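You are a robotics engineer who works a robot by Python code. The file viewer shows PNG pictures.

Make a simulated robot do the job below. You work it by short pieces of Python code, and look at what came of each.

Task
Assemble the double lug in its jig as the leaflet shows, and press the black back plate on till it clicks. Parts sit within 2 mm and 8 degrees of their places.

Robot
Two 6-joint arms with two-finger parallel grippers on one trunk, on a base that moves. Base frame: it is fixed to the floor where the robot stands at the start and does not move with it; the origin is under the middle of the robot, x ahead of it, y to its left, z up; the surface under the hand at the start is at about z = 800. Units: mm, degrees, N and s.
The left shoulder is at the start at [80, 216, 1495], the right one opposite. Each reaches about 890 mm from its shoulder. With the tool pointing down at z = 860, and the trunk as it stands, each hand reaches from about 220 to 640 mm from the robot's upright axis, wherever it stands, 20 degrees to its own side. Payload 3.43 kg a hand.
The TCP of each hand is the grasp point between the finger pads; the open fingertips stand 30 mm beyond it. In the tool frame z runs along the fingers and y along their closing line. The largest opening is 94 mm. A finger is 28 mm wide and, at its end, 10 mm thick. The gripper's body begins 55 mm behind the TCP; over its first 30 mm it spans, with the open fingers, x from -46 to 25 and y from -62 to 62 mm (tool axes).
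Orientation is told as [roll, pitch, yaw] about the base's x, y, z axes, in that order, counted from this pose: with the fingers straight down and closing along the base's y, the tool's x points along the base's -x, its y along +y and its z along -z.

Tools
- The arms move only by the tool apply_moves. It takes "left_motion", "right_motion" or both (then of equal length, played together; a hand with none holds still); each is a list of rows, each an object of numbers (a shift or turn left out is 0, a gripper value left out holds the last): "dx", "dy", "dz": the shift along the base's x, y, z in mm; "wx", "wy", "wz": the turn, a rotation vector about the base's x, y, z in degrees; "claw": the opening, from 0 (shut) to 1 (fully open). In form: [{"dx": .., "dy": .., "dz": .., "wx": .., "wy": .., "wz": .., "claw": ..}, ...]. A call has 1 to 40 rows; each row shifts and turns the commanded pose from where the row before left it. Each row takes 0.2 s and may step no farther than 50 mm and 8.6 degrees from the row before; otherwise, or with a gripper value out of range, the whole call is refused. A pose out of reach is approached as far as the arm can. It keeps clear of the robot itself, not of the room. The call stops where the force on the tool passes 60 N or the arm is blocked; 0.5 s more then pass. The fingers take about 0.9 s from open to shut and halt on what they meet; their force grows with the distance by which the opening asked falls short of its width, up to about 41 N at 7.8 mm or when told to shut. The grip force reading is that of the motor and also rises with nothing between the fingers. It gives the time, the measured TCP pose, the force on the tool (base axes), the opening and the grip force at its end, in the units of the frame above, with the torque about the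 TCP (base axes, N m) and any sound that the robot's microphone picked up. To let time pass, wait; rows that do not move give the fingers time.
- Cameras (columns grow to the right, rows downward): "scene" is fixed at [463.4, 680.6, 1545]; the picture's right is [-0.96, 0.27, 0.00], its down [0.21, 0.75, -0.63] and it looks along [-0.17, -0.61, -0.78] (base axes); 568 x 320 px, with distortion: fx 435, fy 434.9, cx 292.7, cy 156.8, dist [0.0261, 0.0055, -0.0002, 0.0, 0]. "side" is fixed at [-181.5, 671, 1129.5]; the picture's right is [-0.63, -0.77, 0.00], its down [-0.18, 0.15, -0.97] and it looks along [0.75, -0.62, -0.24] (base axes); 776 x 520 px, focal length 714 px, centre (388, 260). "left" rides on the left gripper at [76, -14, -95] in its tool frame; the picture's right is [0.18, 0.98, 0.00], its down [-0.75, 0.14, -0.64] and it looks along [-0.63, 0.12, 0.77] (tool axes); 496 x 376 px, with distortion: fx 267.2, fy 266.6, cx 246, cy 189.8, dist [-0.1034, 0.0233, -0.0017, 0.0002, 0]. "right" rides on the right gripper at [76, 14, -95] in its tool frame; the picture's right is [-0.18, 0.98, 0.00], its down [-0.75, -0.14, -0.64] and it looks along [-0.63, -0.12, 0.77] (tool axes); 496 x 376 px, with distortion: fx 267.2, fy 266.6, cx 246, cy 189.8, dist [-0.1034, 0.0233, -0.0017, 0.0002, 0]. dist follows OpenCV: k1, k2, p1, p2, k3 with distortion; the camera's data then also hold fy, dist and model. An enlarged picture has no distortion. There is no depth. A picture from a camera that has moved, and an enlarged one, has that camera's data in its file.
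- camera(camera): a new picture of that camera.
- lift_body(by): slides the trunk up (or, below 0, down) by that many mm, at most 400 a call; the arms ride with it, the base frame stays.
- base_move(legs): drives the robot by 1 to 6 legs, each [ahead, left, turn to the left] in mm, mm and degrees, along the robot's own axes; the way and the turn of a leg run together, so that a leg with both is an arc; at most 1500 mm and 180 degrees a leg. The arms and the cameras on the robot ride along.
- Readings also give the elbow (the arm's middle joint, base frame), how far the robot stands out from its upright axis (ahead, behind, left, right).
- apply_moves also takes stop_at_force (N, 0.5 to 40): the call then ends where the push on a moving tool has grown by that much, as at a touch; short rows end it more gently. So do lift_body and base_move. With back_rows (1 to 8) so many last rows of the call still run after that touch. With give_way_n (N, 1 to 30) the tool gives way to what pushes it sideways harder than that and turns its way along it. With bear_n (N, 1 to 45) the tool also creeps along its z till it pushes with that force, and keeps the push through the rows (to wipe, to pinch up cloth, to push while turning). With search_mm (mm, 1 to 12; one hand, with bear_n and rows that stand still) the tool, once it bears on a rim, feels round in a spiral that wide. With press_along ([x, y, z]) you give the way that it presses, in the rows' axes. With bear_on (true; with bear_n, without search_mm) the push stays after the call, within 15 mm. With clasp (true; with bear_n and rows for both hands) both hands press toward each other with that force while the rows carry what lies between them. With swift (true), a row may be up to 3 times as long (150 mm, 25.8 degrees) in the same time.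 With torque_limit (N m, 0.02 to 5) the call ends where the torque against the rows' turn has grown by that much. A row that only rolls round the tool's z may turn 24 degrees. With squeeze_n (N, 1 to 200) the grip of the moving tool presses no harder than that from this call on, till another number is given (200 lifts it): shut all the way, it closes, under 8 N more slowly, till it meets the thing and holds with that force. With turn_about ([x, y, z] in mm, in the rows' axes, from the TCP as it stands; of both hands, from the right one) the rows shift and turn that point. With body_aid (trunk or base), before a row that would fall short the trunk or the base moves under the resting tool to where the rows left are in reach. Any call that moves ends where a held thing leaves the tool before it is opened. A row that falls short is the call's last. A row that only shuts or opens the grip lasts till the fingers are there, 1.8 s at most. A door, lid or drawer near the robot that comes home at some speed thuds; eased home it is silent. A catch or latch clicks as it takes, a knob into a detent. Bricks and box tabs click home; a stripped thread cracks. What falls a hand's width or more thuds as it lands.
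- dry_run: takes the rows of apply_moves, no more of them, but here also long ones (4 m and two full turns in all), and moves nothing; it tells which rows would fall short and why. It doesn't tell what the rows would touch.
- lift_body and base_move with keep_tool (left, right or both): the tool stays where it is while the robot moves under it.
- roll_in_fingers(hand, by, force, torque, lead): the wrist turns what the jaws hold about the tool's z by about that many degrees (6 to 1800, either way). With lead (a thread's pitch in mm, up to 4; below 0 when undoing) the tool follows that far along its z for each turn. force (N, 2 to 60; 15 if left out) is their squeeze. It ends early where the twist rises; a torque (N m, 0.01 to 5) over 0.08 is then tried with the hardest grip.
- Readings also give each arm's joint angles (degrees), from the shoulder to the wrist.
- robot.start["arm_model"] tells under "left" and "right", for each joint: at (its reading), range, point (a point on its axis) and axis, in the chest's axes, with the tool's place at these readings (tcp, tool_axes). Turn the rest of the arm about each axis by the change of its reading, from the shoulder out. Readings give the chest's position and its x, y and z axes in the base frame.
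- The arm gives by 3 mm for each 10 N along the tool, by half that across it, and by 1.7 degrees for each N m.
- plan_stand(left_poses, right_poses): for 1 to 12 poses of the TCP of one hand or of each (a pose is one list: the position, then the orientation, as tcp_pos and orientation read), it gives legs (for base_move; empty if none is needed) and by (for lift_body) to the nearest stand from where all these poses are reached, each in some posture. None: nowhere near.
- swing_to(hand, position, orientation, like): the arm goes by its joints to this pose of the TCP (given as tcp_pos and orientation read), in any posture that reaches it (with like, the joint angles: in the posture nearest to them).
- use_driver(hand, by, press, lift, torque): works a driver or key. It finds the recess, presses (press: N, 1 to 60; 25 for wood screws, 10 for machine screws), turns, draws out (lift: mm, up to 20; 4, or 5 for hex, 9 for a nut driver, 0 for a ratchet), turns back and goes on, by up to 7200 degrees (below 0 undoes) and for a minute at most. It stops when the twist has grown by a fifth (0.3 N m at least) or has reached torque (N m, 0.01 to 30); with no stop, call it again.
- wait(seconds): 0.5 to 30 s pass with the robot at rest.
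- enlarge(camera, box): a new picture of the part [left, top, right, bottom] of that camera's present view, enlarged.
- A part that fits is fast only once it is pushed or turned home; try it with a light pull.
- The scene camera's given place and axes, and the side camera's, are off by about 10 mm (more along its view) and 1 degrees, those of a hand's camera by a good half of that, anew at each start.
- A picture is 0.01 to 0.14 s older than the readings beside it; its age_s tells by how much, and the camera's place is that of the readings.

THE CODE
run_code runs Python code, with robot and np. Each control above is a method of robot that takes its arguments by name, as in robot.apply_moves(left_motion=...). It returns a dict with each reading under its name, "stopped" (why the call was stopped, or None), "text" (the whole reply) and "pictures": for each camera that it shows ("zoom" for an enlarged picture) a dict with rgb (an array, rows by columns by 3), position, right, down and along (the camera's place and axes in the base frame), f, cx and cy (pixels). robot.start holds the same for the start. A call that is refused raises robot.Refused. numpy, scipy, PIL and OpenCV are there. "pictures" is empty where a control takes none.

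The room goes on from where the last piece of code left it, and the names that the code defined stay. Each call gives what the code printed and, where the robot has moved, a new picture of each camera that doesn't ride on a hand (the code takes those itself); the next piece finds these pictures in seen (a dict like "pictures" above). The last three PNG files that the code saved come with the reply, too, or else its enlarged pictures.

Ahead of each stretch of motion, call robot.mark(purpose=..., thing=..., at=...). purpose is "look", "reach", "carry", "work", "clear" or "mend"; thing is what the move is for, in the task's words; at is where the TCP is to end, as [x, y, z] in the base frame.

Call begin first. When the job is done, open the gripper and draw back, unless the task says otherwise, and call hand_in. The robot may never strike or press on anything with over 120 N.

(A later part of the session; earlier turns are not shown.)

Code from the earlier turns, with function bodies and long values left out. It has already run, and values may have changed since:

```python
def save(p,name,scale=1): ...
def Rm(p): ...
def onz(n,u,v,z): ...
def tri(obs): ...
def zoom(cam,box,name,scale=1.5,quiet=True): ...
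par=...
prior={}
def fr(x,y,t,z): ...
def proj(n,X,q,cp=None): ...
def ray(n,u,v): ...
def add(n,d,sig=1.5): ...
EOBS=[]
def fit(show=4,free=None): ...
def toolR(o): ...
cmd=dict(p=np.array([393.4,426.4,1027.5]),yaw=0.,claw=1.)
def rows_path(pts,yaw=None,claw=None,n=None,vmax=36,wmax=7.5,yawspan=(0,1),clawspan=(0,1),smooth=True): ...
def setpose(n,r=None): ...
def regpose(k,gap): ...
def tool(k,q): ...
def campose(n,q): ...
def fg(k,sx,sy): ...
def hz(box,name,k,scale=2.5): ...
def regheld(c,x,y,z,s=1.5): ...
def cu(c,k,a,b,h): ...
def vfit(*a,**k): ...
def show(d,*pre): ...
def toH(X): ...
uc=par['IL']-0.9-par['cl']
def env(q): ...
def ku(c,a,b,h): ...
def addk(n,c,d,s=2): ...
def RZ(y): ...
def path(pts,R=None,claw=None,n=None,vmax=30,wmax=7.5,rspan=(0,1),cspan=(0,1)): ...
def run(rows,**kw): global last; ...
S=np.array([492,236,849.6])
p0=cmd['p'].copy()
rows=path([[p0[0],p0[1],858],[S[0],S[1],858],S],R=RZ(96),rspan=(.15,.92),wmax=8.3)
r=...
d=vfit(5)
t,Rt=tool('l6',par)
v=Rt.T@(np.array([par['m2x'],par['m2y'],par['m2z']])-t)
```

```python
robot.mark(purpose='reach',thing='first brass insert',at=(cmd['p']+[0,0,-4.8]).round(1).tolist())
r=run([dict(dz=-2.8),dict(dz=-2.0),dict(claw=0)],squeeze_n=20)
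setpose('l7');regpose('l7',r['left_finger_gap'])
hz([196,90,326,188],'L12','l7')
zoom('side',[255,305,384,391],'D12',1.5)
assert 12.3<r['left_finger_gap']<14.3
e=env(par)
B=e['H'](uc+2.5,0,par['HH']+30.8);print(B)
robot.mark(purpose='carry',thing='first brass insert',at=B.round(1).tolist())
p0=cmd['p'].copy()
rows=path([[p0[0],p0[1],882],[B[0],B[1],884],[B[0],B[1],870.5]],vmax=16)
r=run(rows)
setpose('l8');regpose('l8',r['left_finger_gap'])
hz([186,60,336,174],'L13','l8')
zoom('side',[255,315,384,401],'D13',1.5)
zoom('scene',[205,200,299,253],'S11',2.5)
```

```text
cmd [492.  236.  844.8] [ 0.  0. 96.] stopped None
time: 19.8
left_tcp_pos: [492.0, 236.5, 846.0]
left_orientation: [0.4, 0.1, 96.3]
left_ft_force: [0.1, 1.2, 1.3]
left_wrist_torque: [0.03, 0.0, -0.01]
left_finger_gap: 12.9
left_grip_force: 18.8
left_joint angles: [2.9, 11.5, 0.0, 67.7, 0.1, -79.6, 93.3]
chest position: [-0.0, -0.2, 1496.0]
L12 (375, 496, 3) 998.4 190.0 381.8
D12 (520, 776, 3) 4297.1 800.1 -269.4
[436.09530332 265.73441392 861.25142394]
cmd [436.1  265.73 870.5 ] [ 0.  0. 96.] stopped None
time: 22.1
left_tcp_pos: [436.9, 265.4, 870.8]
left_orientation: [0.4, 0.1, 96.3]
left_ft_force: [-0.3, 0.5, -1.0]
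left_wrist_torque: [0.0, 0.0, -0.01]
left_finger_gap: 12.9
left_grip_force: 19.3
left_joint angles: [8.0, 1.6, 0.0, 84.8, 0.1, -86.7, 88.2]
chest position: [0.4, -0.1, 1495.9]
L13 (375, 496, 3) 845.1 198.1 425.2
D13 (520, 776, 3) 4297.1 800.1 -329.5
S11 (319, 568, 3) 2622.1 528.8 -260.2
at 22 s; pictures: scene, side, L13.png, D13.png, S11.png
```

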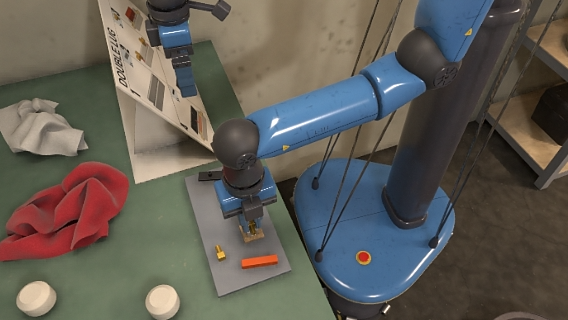

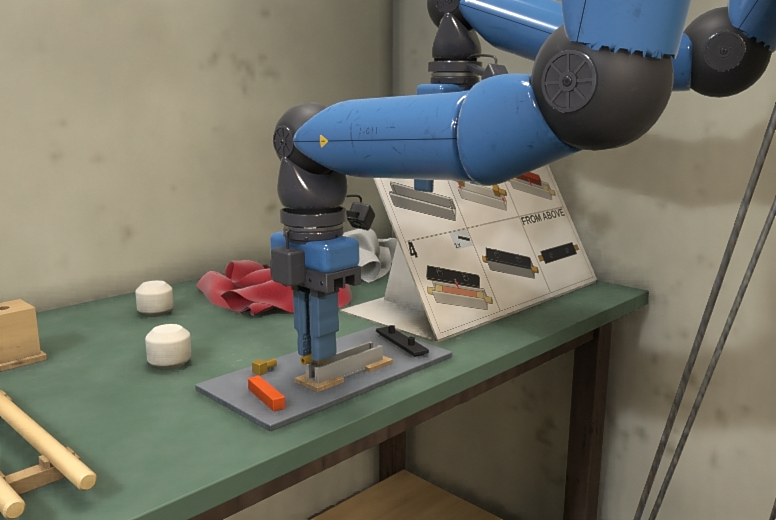

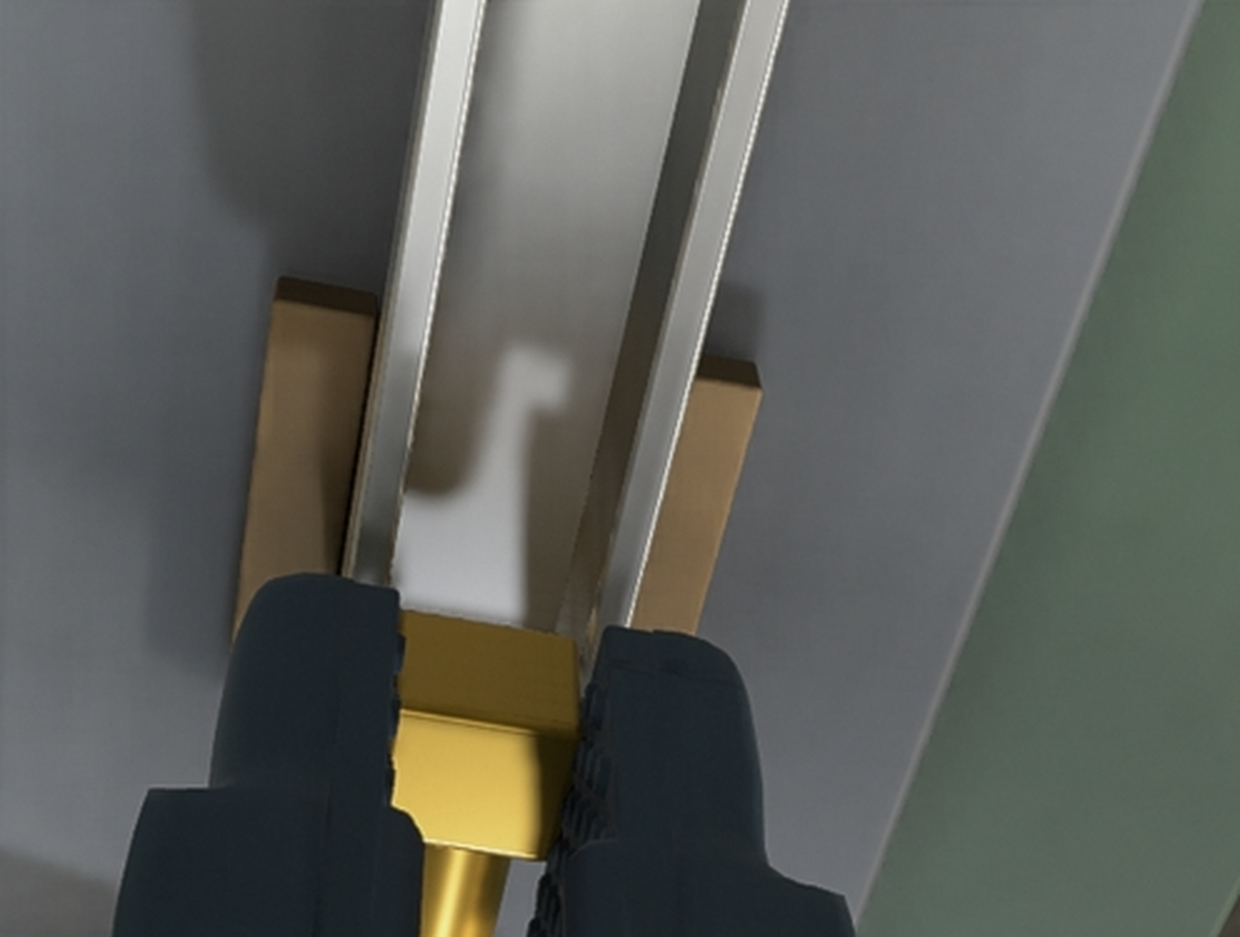

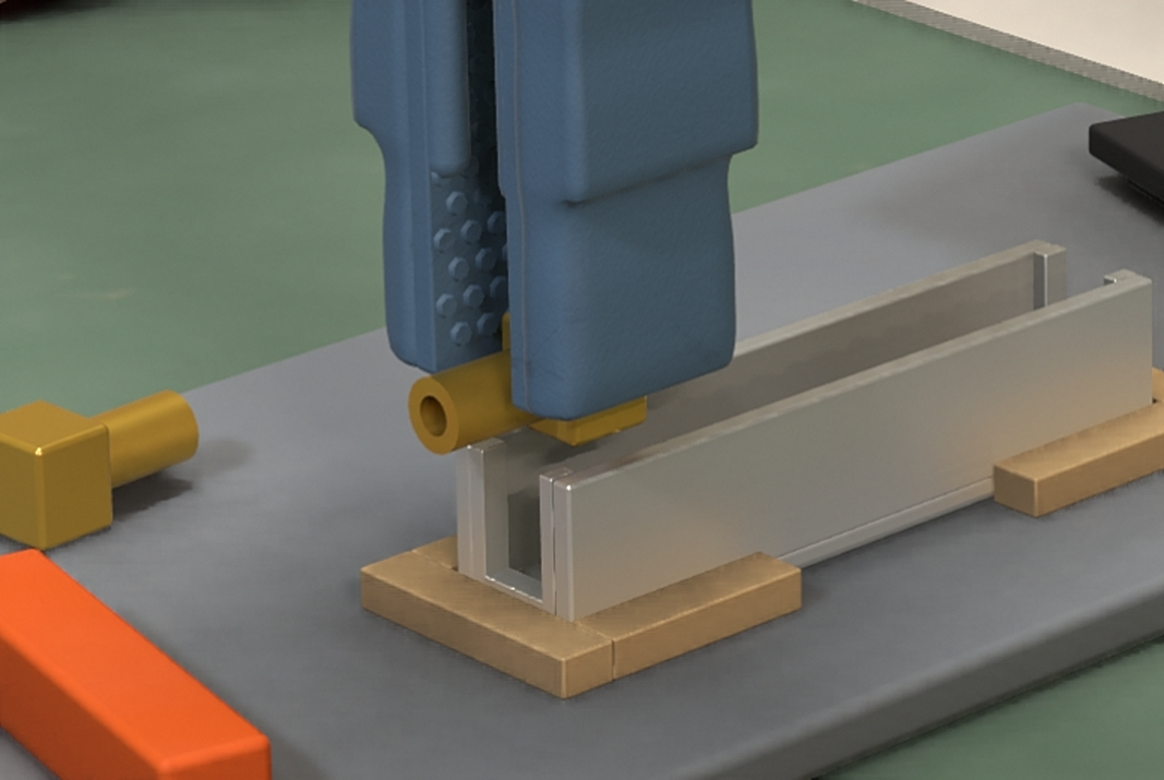

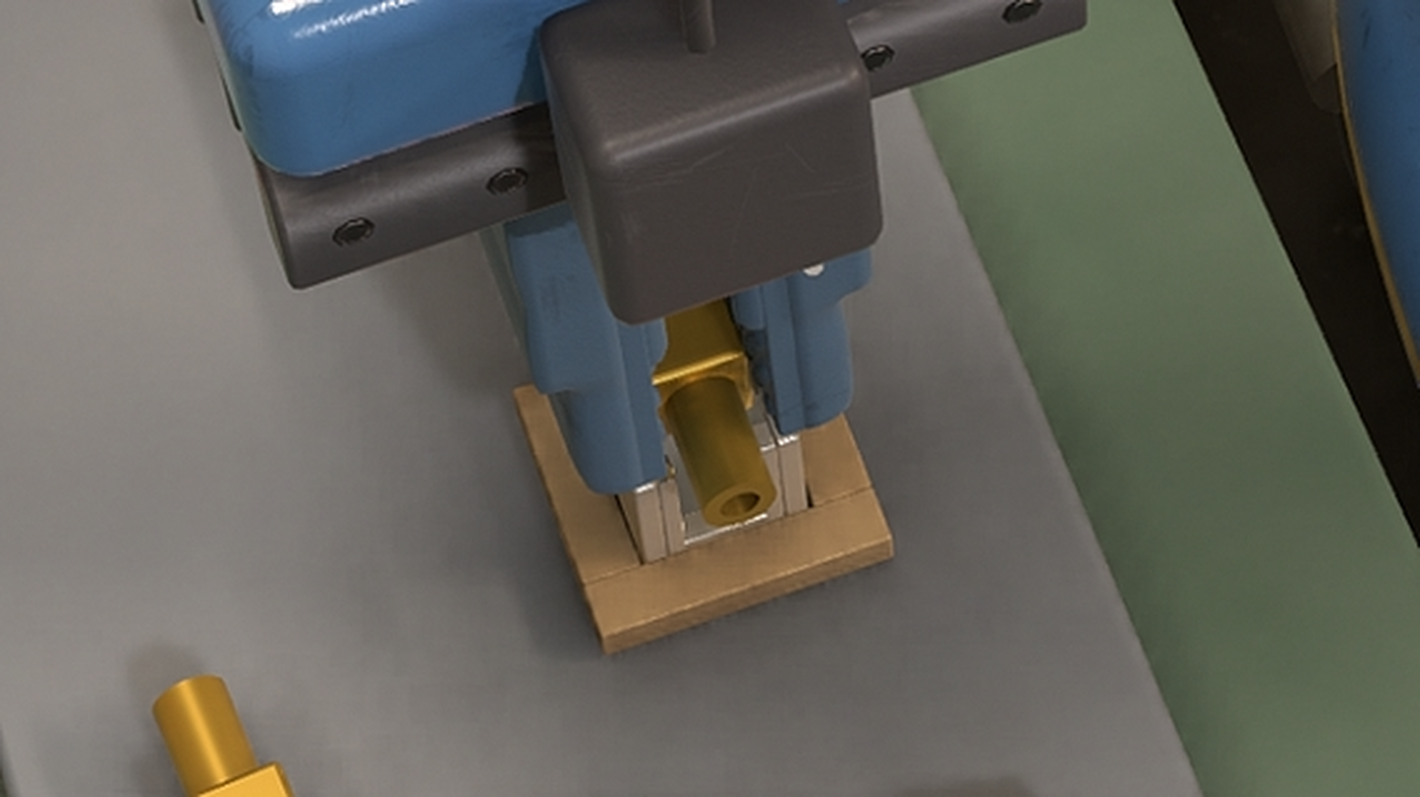

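```python
regheld('c2',2.5,0,30.6,1.0);prior['c2y']=(0,.15);prior['c2a']=(0,.3);prior['c2c']=(0,.3)
def addc(n,c,k,d,s=2): add(n,{(cu(c,k,*a) if isinstance(a,tuple) else f"C('{c}','{k}',pe,0,0)"):v for a,v in d.items()},s)
def adde(n,a,b,uv,s=2): EOBS.append((n,a+b,compile(f'({a},{b})','','eval'),np.array(uv,float),s))
add('L13',{'J(JE,-JW,0)':(279,275),'J(JE,-JW,JH)':(273,298),'J(JE,JW,0)':(753,362),'J(JE,JW,JH)':(763,388),fg('l8',1,-1):(401,590),fg('l8',1,1):(604,625)},2.5)
addc('L13','c2','l8',{(-1,1,-1):(578,636),(1,1,1):(543,862)},3)
adde('L13',cu('c2','l8',-1,-1,-1),cu('c2','l8',-1,1,-1),[(410,610),(540,631)])
addc('D13','c2','l8',{'p':(433,414),(1,1,-1):(575,447),(-1,1,-1):(647,419),(1,-1,1):(502,315)})
add('D13',{fg('l8',-1,-1):(436,375),fg('l8',-1,1):(512,403)},2)
addc('S11','c2','l8',{'p':(739,504),(1,1,1):(746,350)})
add('S11',{fg('l8',-1,-1):(665,477),fg('l8',-1,1):(781,436),"T('l8',-kx,-k2,kz)":(353,232),"T('l8',-kx,-k1,kz)":(507,181),"T('l8',-kx,k2,kz)":(1022,9)},2)
d=vfit(5);show(d,'c2','z0','l8','h','H')
e=env(par);print('cube',toH(e['C']('c2','l8',0,0,0)),'pin',toH(e['C']('c2','l8',par['pe'],0,0)),'tip',toH(e['T']('l8',0,0,30)),par['IL']-par['cl'])
```

```text
rms 0.6476799965280111
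R1 I1(cl,-cw,ch) [-7.1 -3.4]
L13 C('c2','l8',1*cl,1*cw,1*ch/2) [5.4 0.5]

z0=808.25(0.40), hx=440.61(0.27), hy=223.97(0.25), ht=96.06(0.10), HL=49.71(0.12), HW=10.71(0.05), HH=22.06(0.14), l8_0=-0.31(0.27), l8_1=-0.03(0.23), l8_2=0.55(0.27), l8_3=-0.05(0.11), l8_4=0.11(0.10), l8_5=-0.08(0.12), l8g=6.49(0.10), c2x=2.14(0.11), c2y=-0.14(0.11), c2z=31.56(0.36), c2a=-0.07(0.29), c2b=-0.31(0.53), c2c=0.08(0.26)
cube [39.38081292 -0.2294135  31.5480608 ] pin [61.594686   -0.19956028 31.61734321] tip [41.52445306 -0.10224498 33.10638932] 40.36502030180739
at 22 s; pictures: none, as the robot has not moved
```

```python
r=run([dict(dz=-3.),dict(dz=-3.),dict(dz=-2.6),dict(dz=-1.7)],stop_at_force=5)
setpose('l9');regpose('l9',r['left_finger_gap'])
hz([186,60,336,174],'L14','l9')
zoom('side',[255,315,384,401],'D14',1.5)
zoom('scene',[205,200,299,253],'S12',2.5)
```

```text
cmd [436.1  265.73 860.2 ] [ 0.  0. 96.] stopped None
time: 23.3
left_tcp_pos: [436.2, 265.4, 860.7]
left_orientation: [0.4, 0.1, 96.3]
left_ft_force: [0.0, -0.4, -1.0]
left_wrist_torque: [-0.01, -0.01, 0.02]
left_finger_gap: 12.9
left_grip_force: 18.9
left_joint angles: [8.1, 1.9, 0.0, 82.5, 0.1, -84.8, 88.1]
chest position: [0.2, 0.0, 1495.9]
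L14 (375, 496, 3) 845.1 198.1 425.2
D14 (520, 776, 3) 4297.1 800.1 -329.5
S12 (319, 568, 3) 2622.1 528.8 -260.2
at 23 s; pictures: scene, side, L14.png, D14.png, S12.png
```

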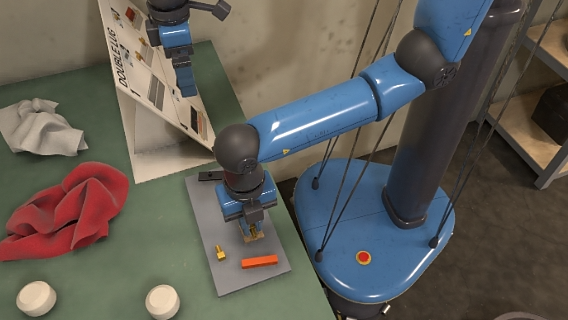

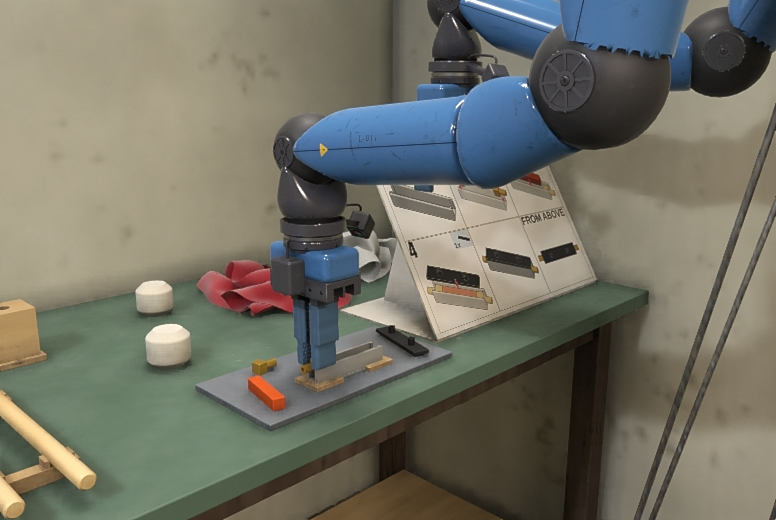

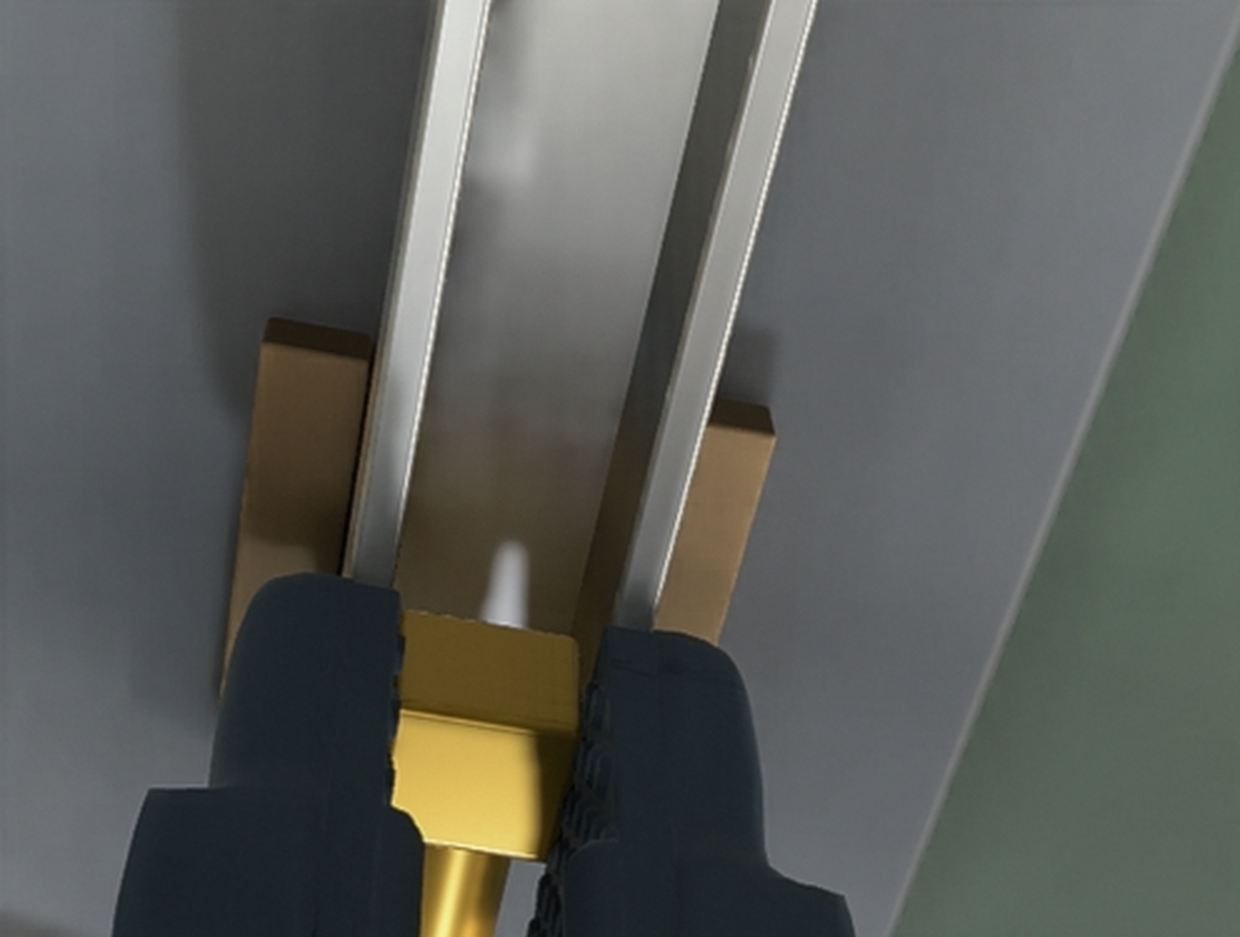

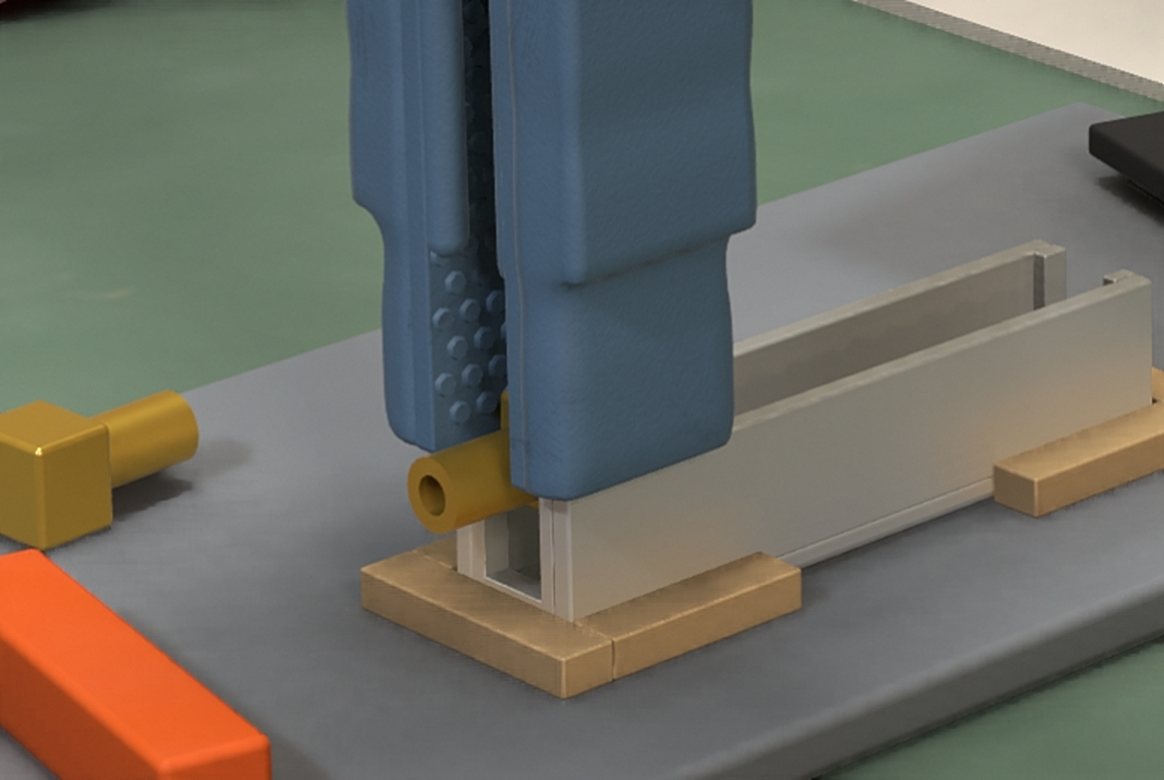

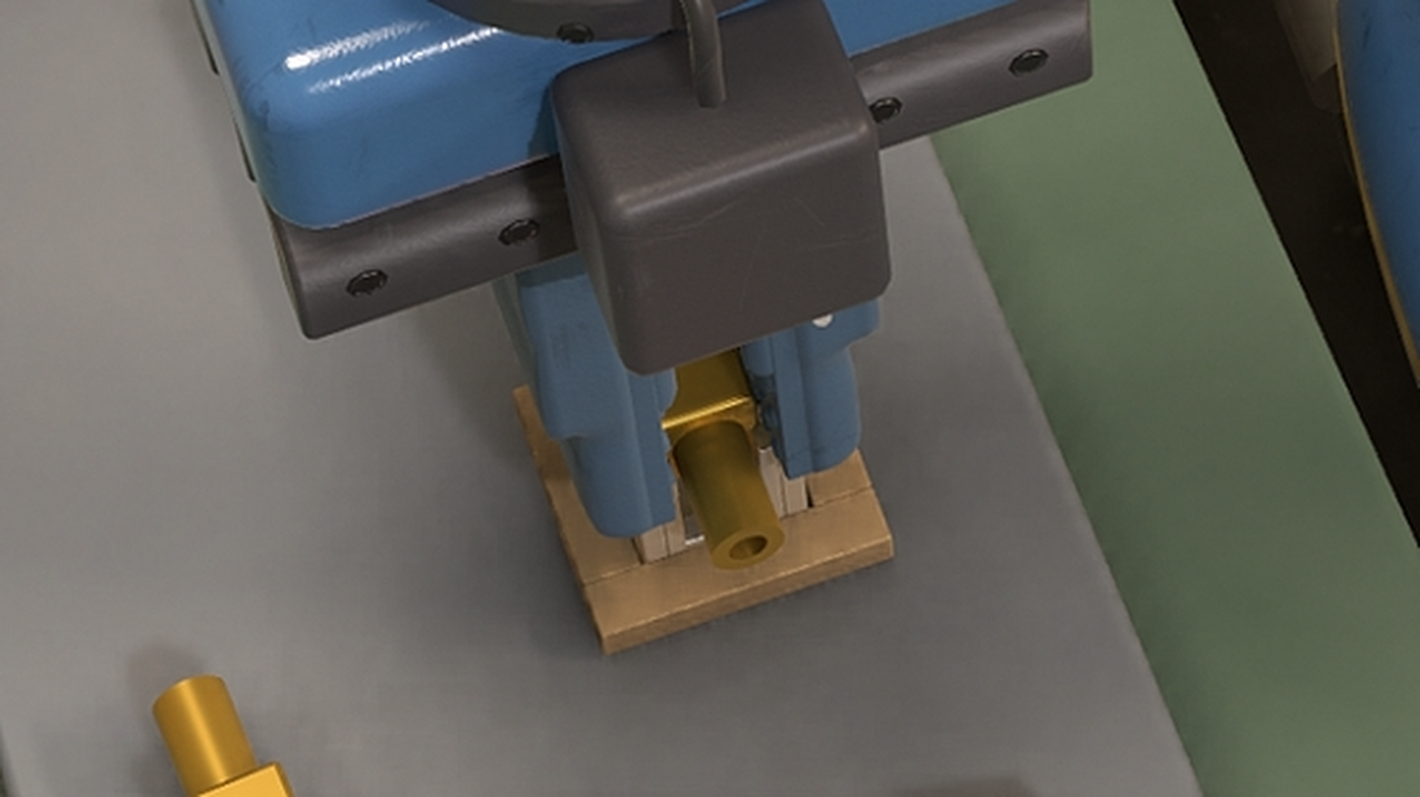

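```python
robot.mark(purpose='clear',thing='first brass insert',at=cmd['p'].round(1).tolist())
r=run([dict(claw=24/94)])
setpose('l10');regpose('l10',r['left_finger_gap'])
hz([186,90,336,204],'L15','l10')
zoom('side',[255,315,384,401],'D15',1.5)
zoom('scene',[205,200,299,253],'S13',2.5)
```

```text
cmd [436.1  265.73 860.2 ] [ 0.  0. 96.] stopped None
time: 24.0
left_tcp_pos: [436.6, 265.5, 860.4]
left_orientation: [0.4, 0.1, 96.3]
left_ft_force: [-1.4, -0.4, -0.1]
left_mean force: [0.0, -0.41, 0.12]
left_wrist_torque: [-0.01, -0.01, 0.03]
left_finger_gap: 24.0
left_grip_force: 0.2
left_joint angles: [8.1, 1.9, 0.0, 82.4, 0.1, -84.7, 88.1]
chest position: [0.3, 0.0, 1495.9]
L15 (375, 496, 3) 857.5 198.0 328.6
D15 (520, 776, 3) 4297.1 800.1 -329.5
S13 (319, 568, 3) 2622.1 528.8 -260.2
at 24 s; pictures: scene, side, L15.png, D15.png, S13.png
```

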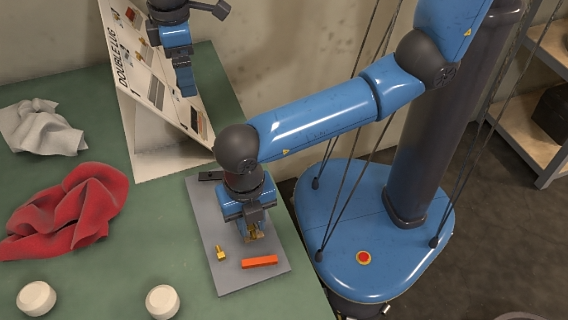

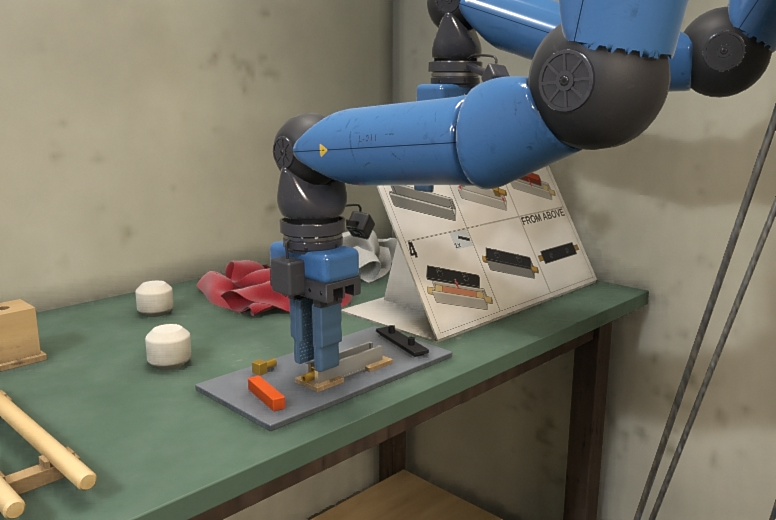

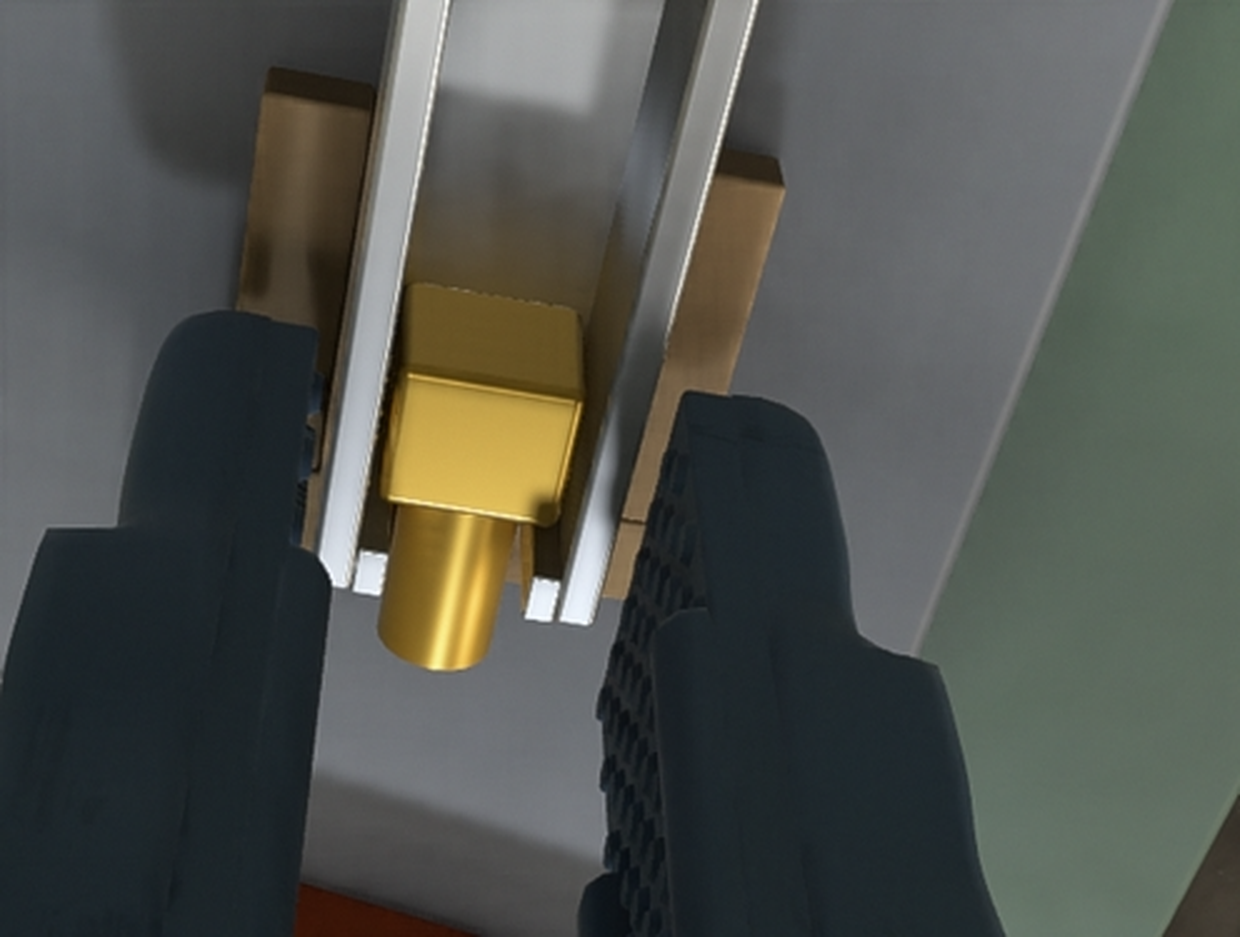

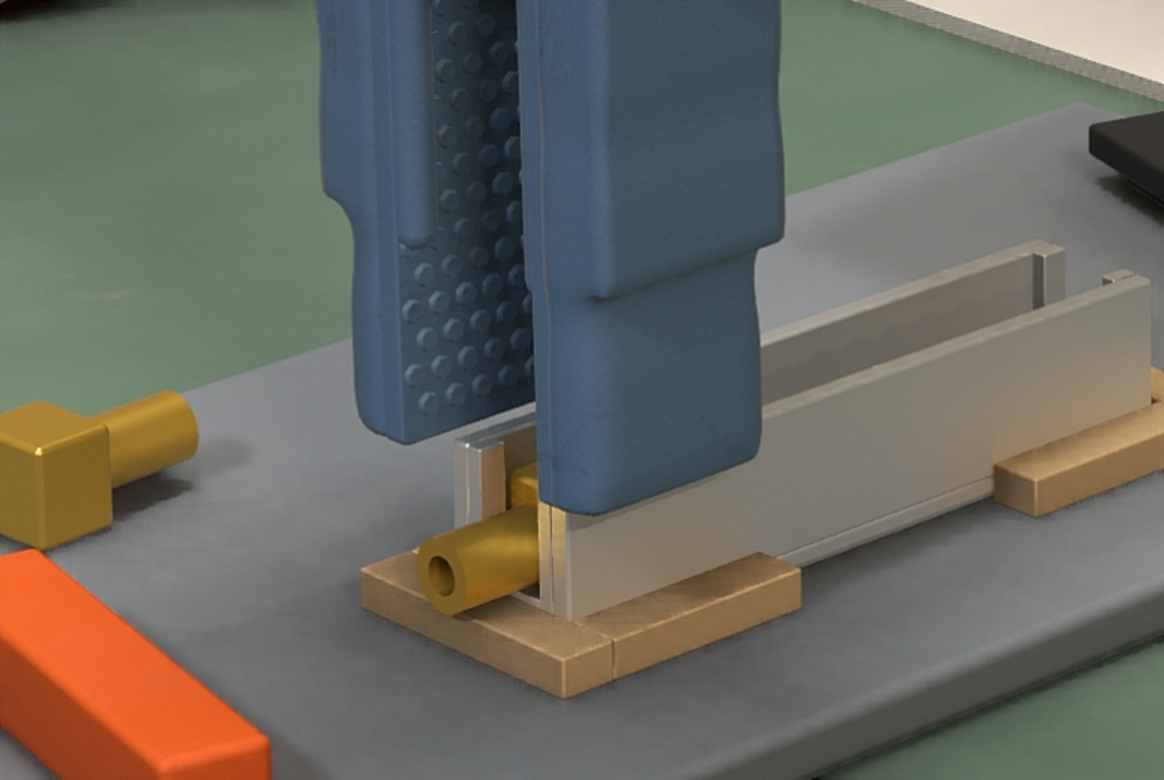

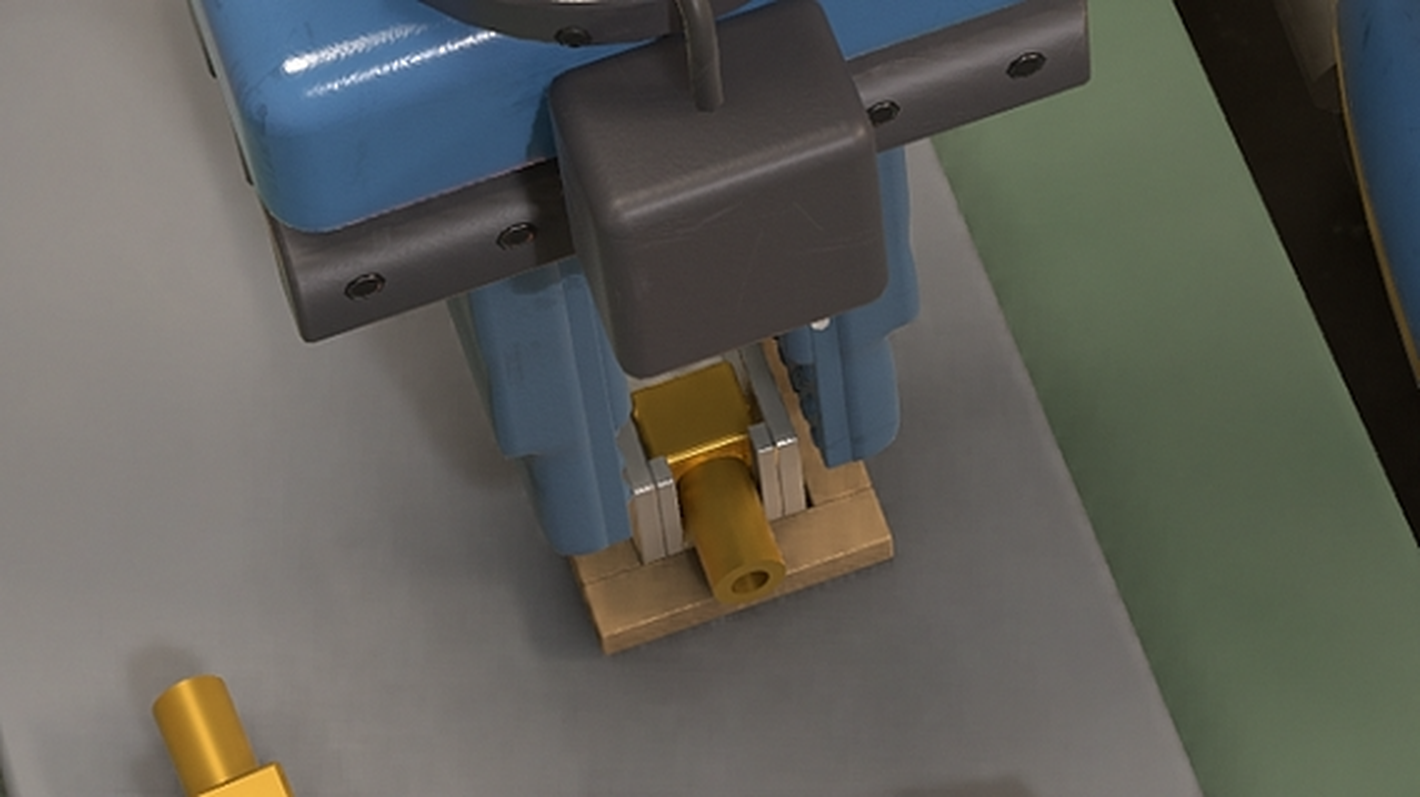

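```python
_env4=env
def env(q):
    e=_env4(q)
    def HN(c,a,b,h):
        t=np.radians(q[c+'t']);return e['H'](a*np.cos(t)-b*np.sin(t)+q[c+'u'],a*np.sin(t)+b*np.cos(t)+q[c+'v'],h)
    e['HN']=HN
    return e
def reghouse(c):
    par.update({c+'u':0.,c+'v':0.,c+'t':0.});prior.update({c+'u':(0,.4),c+'v':(0,.4),c+'t':(0,.3)})
reghouse('n1')
par.update(m3x=436.,m3y=263.,m3z=818.5,m3a=0.,m3b=0.,m3c=96.)
addk('L15','m3',{(-1,-1,-1):(408,281),(-1,1,-1):(579,309),(-1,-1,1):(402,369),(-1,1,1):(585,401),(1,-1,1):(381,497),(1,1,1):(556,528)},3)
add('L15',{'J(JE,-JW,0)':(269,66),'J(JE,-JW,JH)':(263,93),'J(JE,JW,0)':(777,156),'J(JE,JW,JH)':(785,186),fg('l10',1,-1):(319,326),fg('l10',1,1):(684,390),
 "HN('n1',HL,HW,HH)":(593,627),"HN('n1',HL,IW,HH)":(556,622),"HN('n1',HL,SW,HH)":(524,619),"HN('n1',HL,-IW,HH)":(350,590),"HN('n1',IL,-IW,HH)":(358,548),"HN('n1',IL,IW,HH)":(563,580),"HN('n1',IL,SW,HH)":(531,575)},2.5)
adde('L15',"HN('n1',0,HW,HH)","HN('n1',9,HW,HH)",[(759,2)],3)
addk('D15','m3',{'p':(442,577),(1,-1,1):(511,476)})
add('D15',{fg('l10',-1,-1):(407,446),fg('l10',-1,1):(540,500),"HN('n1',HL,-HW,HH)":(453,440),"HN('n1',-HL,HW,HH)":(1151,277)},2)
addk('S13','m3',{'p':(751,580),(-1,1,1):(733,361)})
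add('S13',{fg('l10',-1,1):(828,469),"T('l10',-kx,-k2,kz)":(365,286),"T('l10',-kx,-k1,kz)":(517,235),"T('l10',-kx,k2,kz)":(1026,65),"HN('n1',HL,-HW,HH)":(634,492),"HN('n1',HL,HW,HH)":(797,440)},2)
d=vfit(5);show(d,'m3','n1','z0','l10','h','H','I','c','s')
e=env(par);print('cube',toH(e['K']('m3',0,0,0)),'pin',toH(e['K']('m3',par['pe'],0,0)),'tip',toH(e['T']('l10',0,0,30)),par['IL']-par['cl'])
```

```text
rms 0.6395011151064534
R1 I1(cl,-cw,ch) [-7.1 -3.5]
L13 C('c2','l8',1*cl,1*cw,1*ch/2) [5.4 0.5]

z0=808.16(0.39), hx=440.64(0.24), hy=223.88(0.23), ht=96.08(0.09), HL=49.73(0.11), HW=10.72(0.05), HH=22.07(0.12), cl=5.69(0.03), cw=6.75(0.03), ch=13.51(0.08), sx=435.48(0.27), sy=331.11(0.25), st=-5.93(0.15), sl=32.72(0.10), sw=6.64(0.07), sh=13.23(0.16), scene0=-7.10(1.24), scene1=-0.78(1.27), scene2=-17.42(1.70), scene3=-0.10(0.08), scene4=-0.06(0.09), scene5=0.21(0.08), side0=0.25(1.37), side1=1.14(0.92), side2=-5.07(1.58), side3=0.02(0.06), side4=-0.05(0.09), side5=0.02(0.06), IW=7.77(0.04), IL=46.04(0.13), c1x=25.35(0.21), c1y=0.16(0.09), c1z=25.23(0.50), c1a=0.30(0.47), c1b=0.62(0.54), c1c=0.39(0.44), c2x=2.11(0.11), c2y=-0.14(0.11), c2z=31.56(0.35), c2a=-0.07(0.29), c2b=-0.27(0.53), c2c=0.08(0.26), l10_0=0.03(0.24), l10_1=0.42(0.21), l10_2=0.29(0.25), l10_3=-0.01(0.10), l10_4=0.05(0.09), l10_5=-0.05(0.11), l10g=12.00(0.10), n1u=0.13(0.15), n1v=-0.09(0.14), n1t=-0.05(0.16), m3x=436.46(0.25), m3y=262.63(0.25), m3z=818.65(0.43), m3a=-0.27(0.75), m3b=-0.02(0.78), m3c=95.99(0.46)
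cube [38.97429681  0.05229934 10.48665888] pin [6.11298810e+01 1.90398080e-02 1.04932228e+01] tip [42.17347134 -0.22914331 22.52582916] 40.35421736566009
at 24 s; pictures: none, as the robot has not moved
```

```python
G2=e['I2'](2.5,0,37.5);print(G2,par['i2t'])
A=e['H'](-39.4-2.5,0,par['HH']+30.6)
p0=cmd['p'].copy()
rows=path([[p0[0],p0[1],874],[G2[0],G2[1],872],G2+[0,0,-.5]],R=RZ(par['i2t']+180),vmax=18)
print(len(rows),robot.dry_run(left_motion=rows+[dict(dz=36.),dict(dx=float(A[0]-G2[0]),dy=float(A[1]-G2[1]),wz=-4.),dict(dz=-21.)])['text'])
robot.mark(purpose='reach',thing='second brass insert',at=G2.round(1).tolist())
r=run(rows)
setpose('l11');regpose('l11',r['left_finger_gap'])
hz([186,70,336,184],'L16','l11')
zoom('side',[205,315,334,401],'D16',1.5)
zoom('scene',[175,215,269,268],'S14',2.5)
```

```text
[501.83024208 299.07469879 845.66178071] -79.59881448448647
8 every row is in reach
cmd [501.83 299.07 845.16] [  0.    0.  100.4] stopped None
time: 26.1
left_tcp_pos: [503.4, 299.3, 847.9]
left_orientation: [0.1, 0.1, 100.4]
left_ft_force: [0.2, 0.4, 0.1]
left_wrist_torque: [0.04, -0.02, 0.0]
left_finger_gap: 24.0
left_grip_force: 0.1
left_joint angles: [11.3, 14.9, 0.0, 63.1, 0.1, -78.2, 89.2]
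chest position: [0.1, -0.1, 1496.0]
L16 (375, 496, 3) 850.3 198.1 393.5
D16 (520, 776, 3) 4297.1 1100.8 -329.5
S14 (319, 568, 3) 2622.1 708.9 -350.5
at 26 s; pictures: scene, side, L16.png, D16.png, S14.png
```

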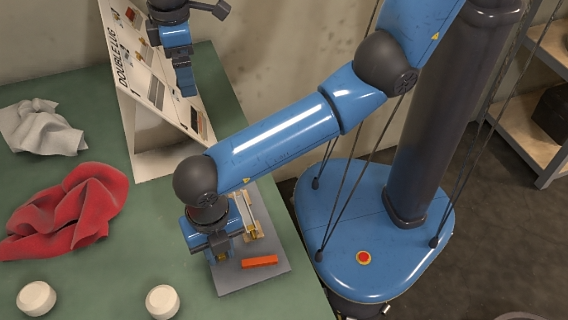

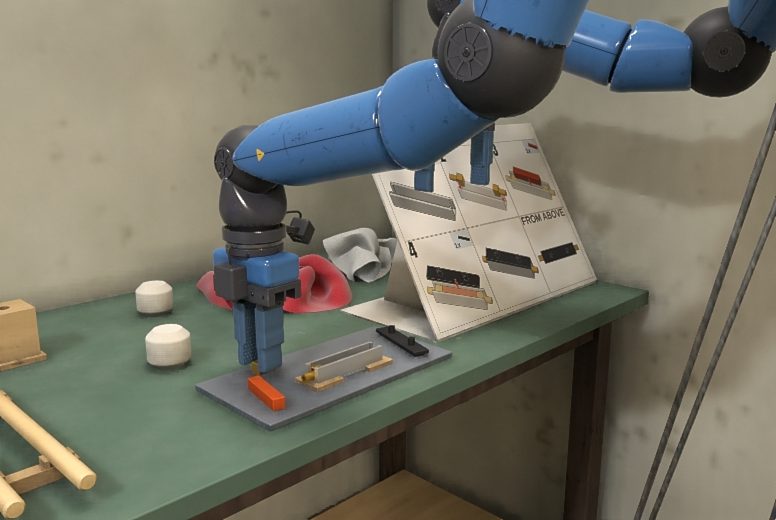

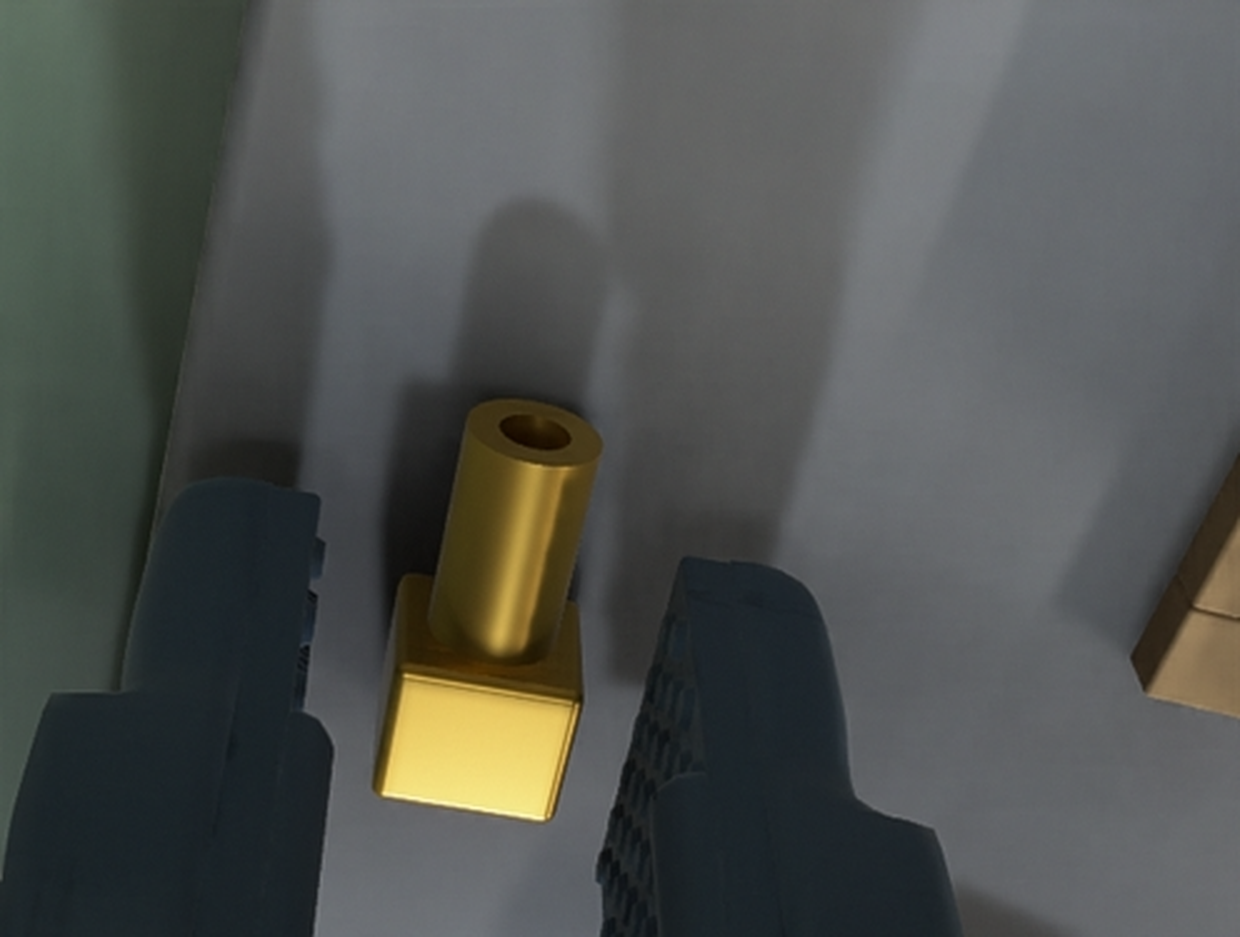

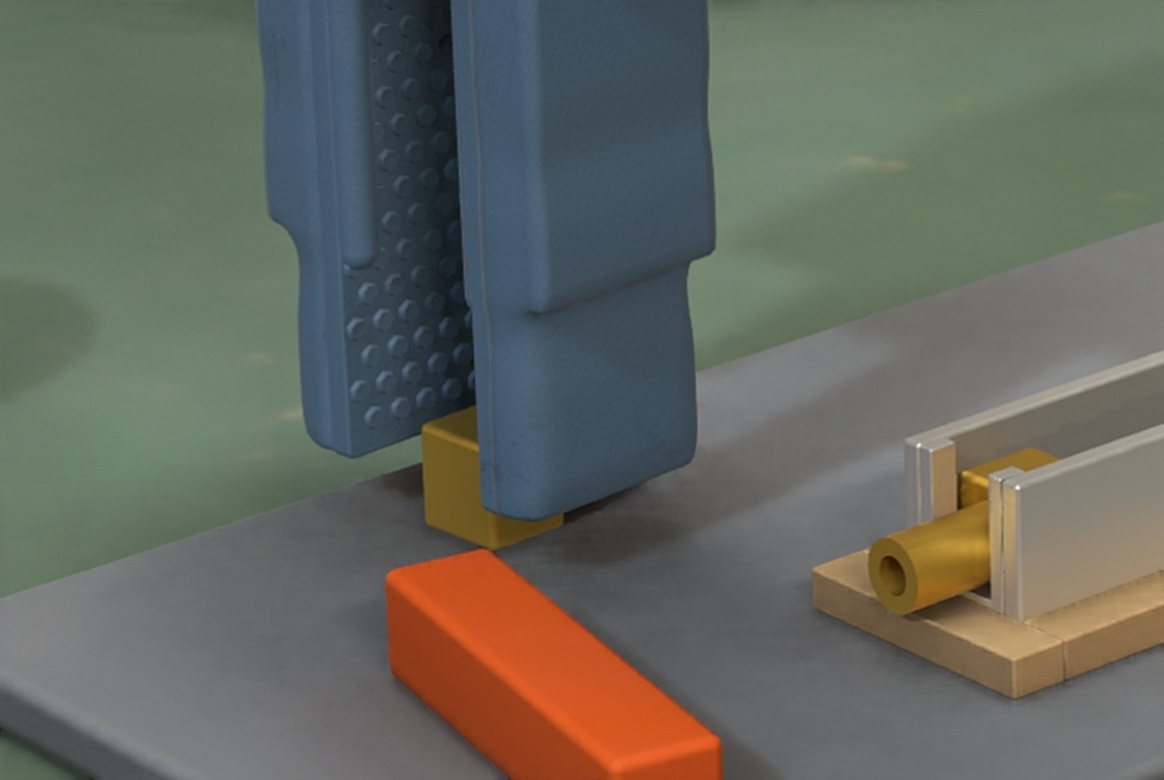

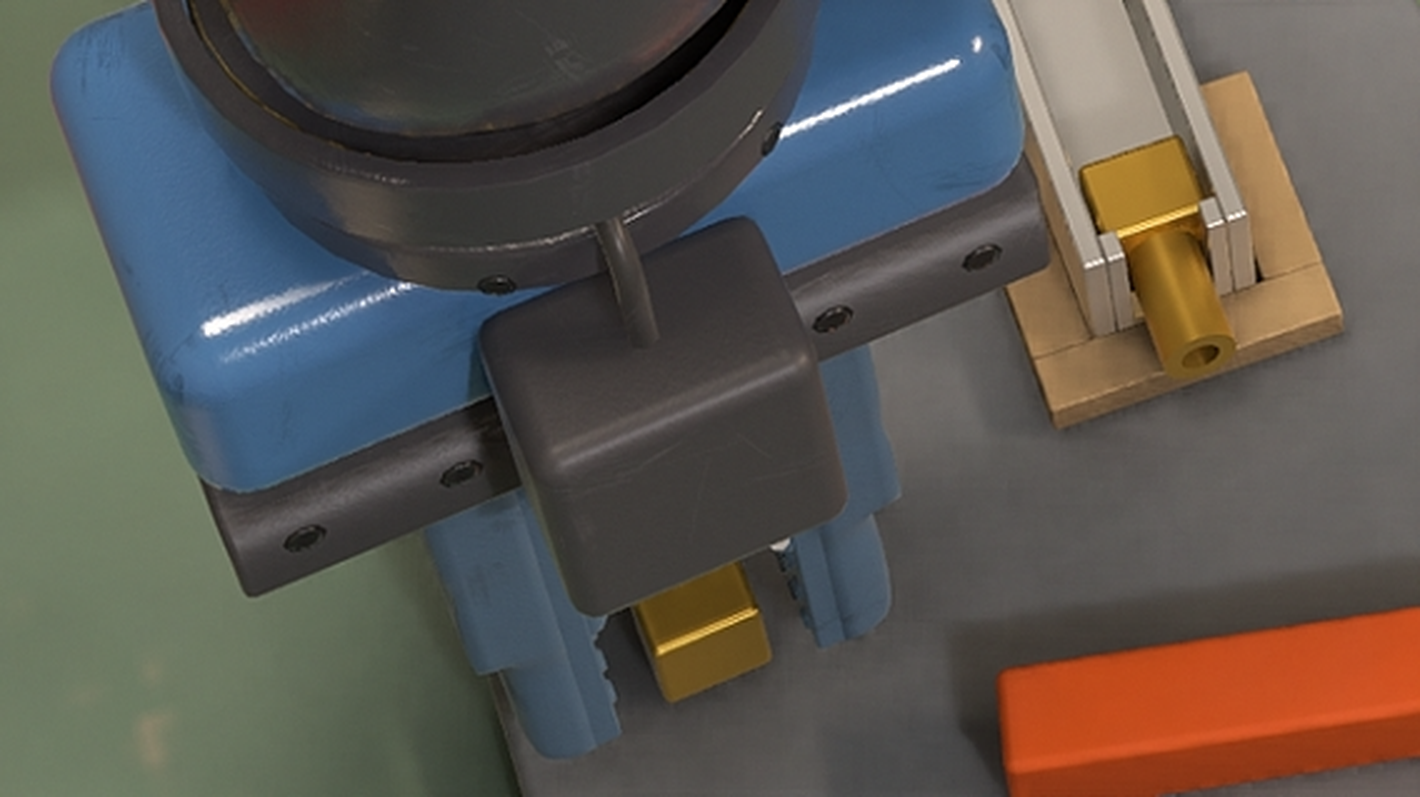

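```python
add('L16',{'I2(pe,0,ph)':(535,432),'I2(cl,cw,0)':(400,572),'I2(cl,-cw,0)':(579,602),'I2(-cl,cw,ch)':(373,795),'I2(-cl,-cw,ch)':(551,825),'I2(cl,-cw,ch)':(585,698),'J(JL,-JW,JH)':(1146,694),'J(JL,-JW,0)':(1129,657),fg('l11',1,-1):(322,495),fg('l11',1,1):(682,557)},3)
add('D16',{fg('l11',-1,-1):(352,459),fg('l11',-1,1):(482,508)},2)
add('S14',{fg('l11',-1,-1):(622,733),fg('l11',-1,1):(821,649),"T('l11',-kx,-k2,kz)":(305,538),"T('l11',-kx,-k1,kz)":(460,473),"T('l11',-kx,k1,kz)":(833,319),"T('l11',-kx,k2,kz)":(982,257)},2)
addk('S14','m3',{'p':(1202,354),(-1,1,1):(1183,135),(-1,-1,1):(1079,168)})
d=vfit(5);show(d,'i2','z0','l11')
e=env(par);t,Rt=tool('l11',par);print(t,Rt.T@(e['I2'](0,0,par['ch']/2)-t))
```

```text
rms 0.6333339570088161
R1 I1(cl,-cw,ch) [-7.3 -3.5]
L13 C('c2','l8',1*cl,1*cw,1*ch/2) [5.4 0.6]

z0=808.23(0.38), i2x=501.50(0.23), i2y=301.48(0.21), i2t=-79.74(0.27), l11_0=-0.46(0.22), l11_1=0.22(0.21), l11_2=-0.49(0.24), l11_3=-0.01(0.10), l11_4=0.11(0.09), l11_5=0.01(0.11), l11g=11.99(0.10)
[502.93905864 299.52283456 847.41178891] [-2.23882983  0.94461883 32.42480869]
at 26 s; pictures: none, as the robot has not moved
```

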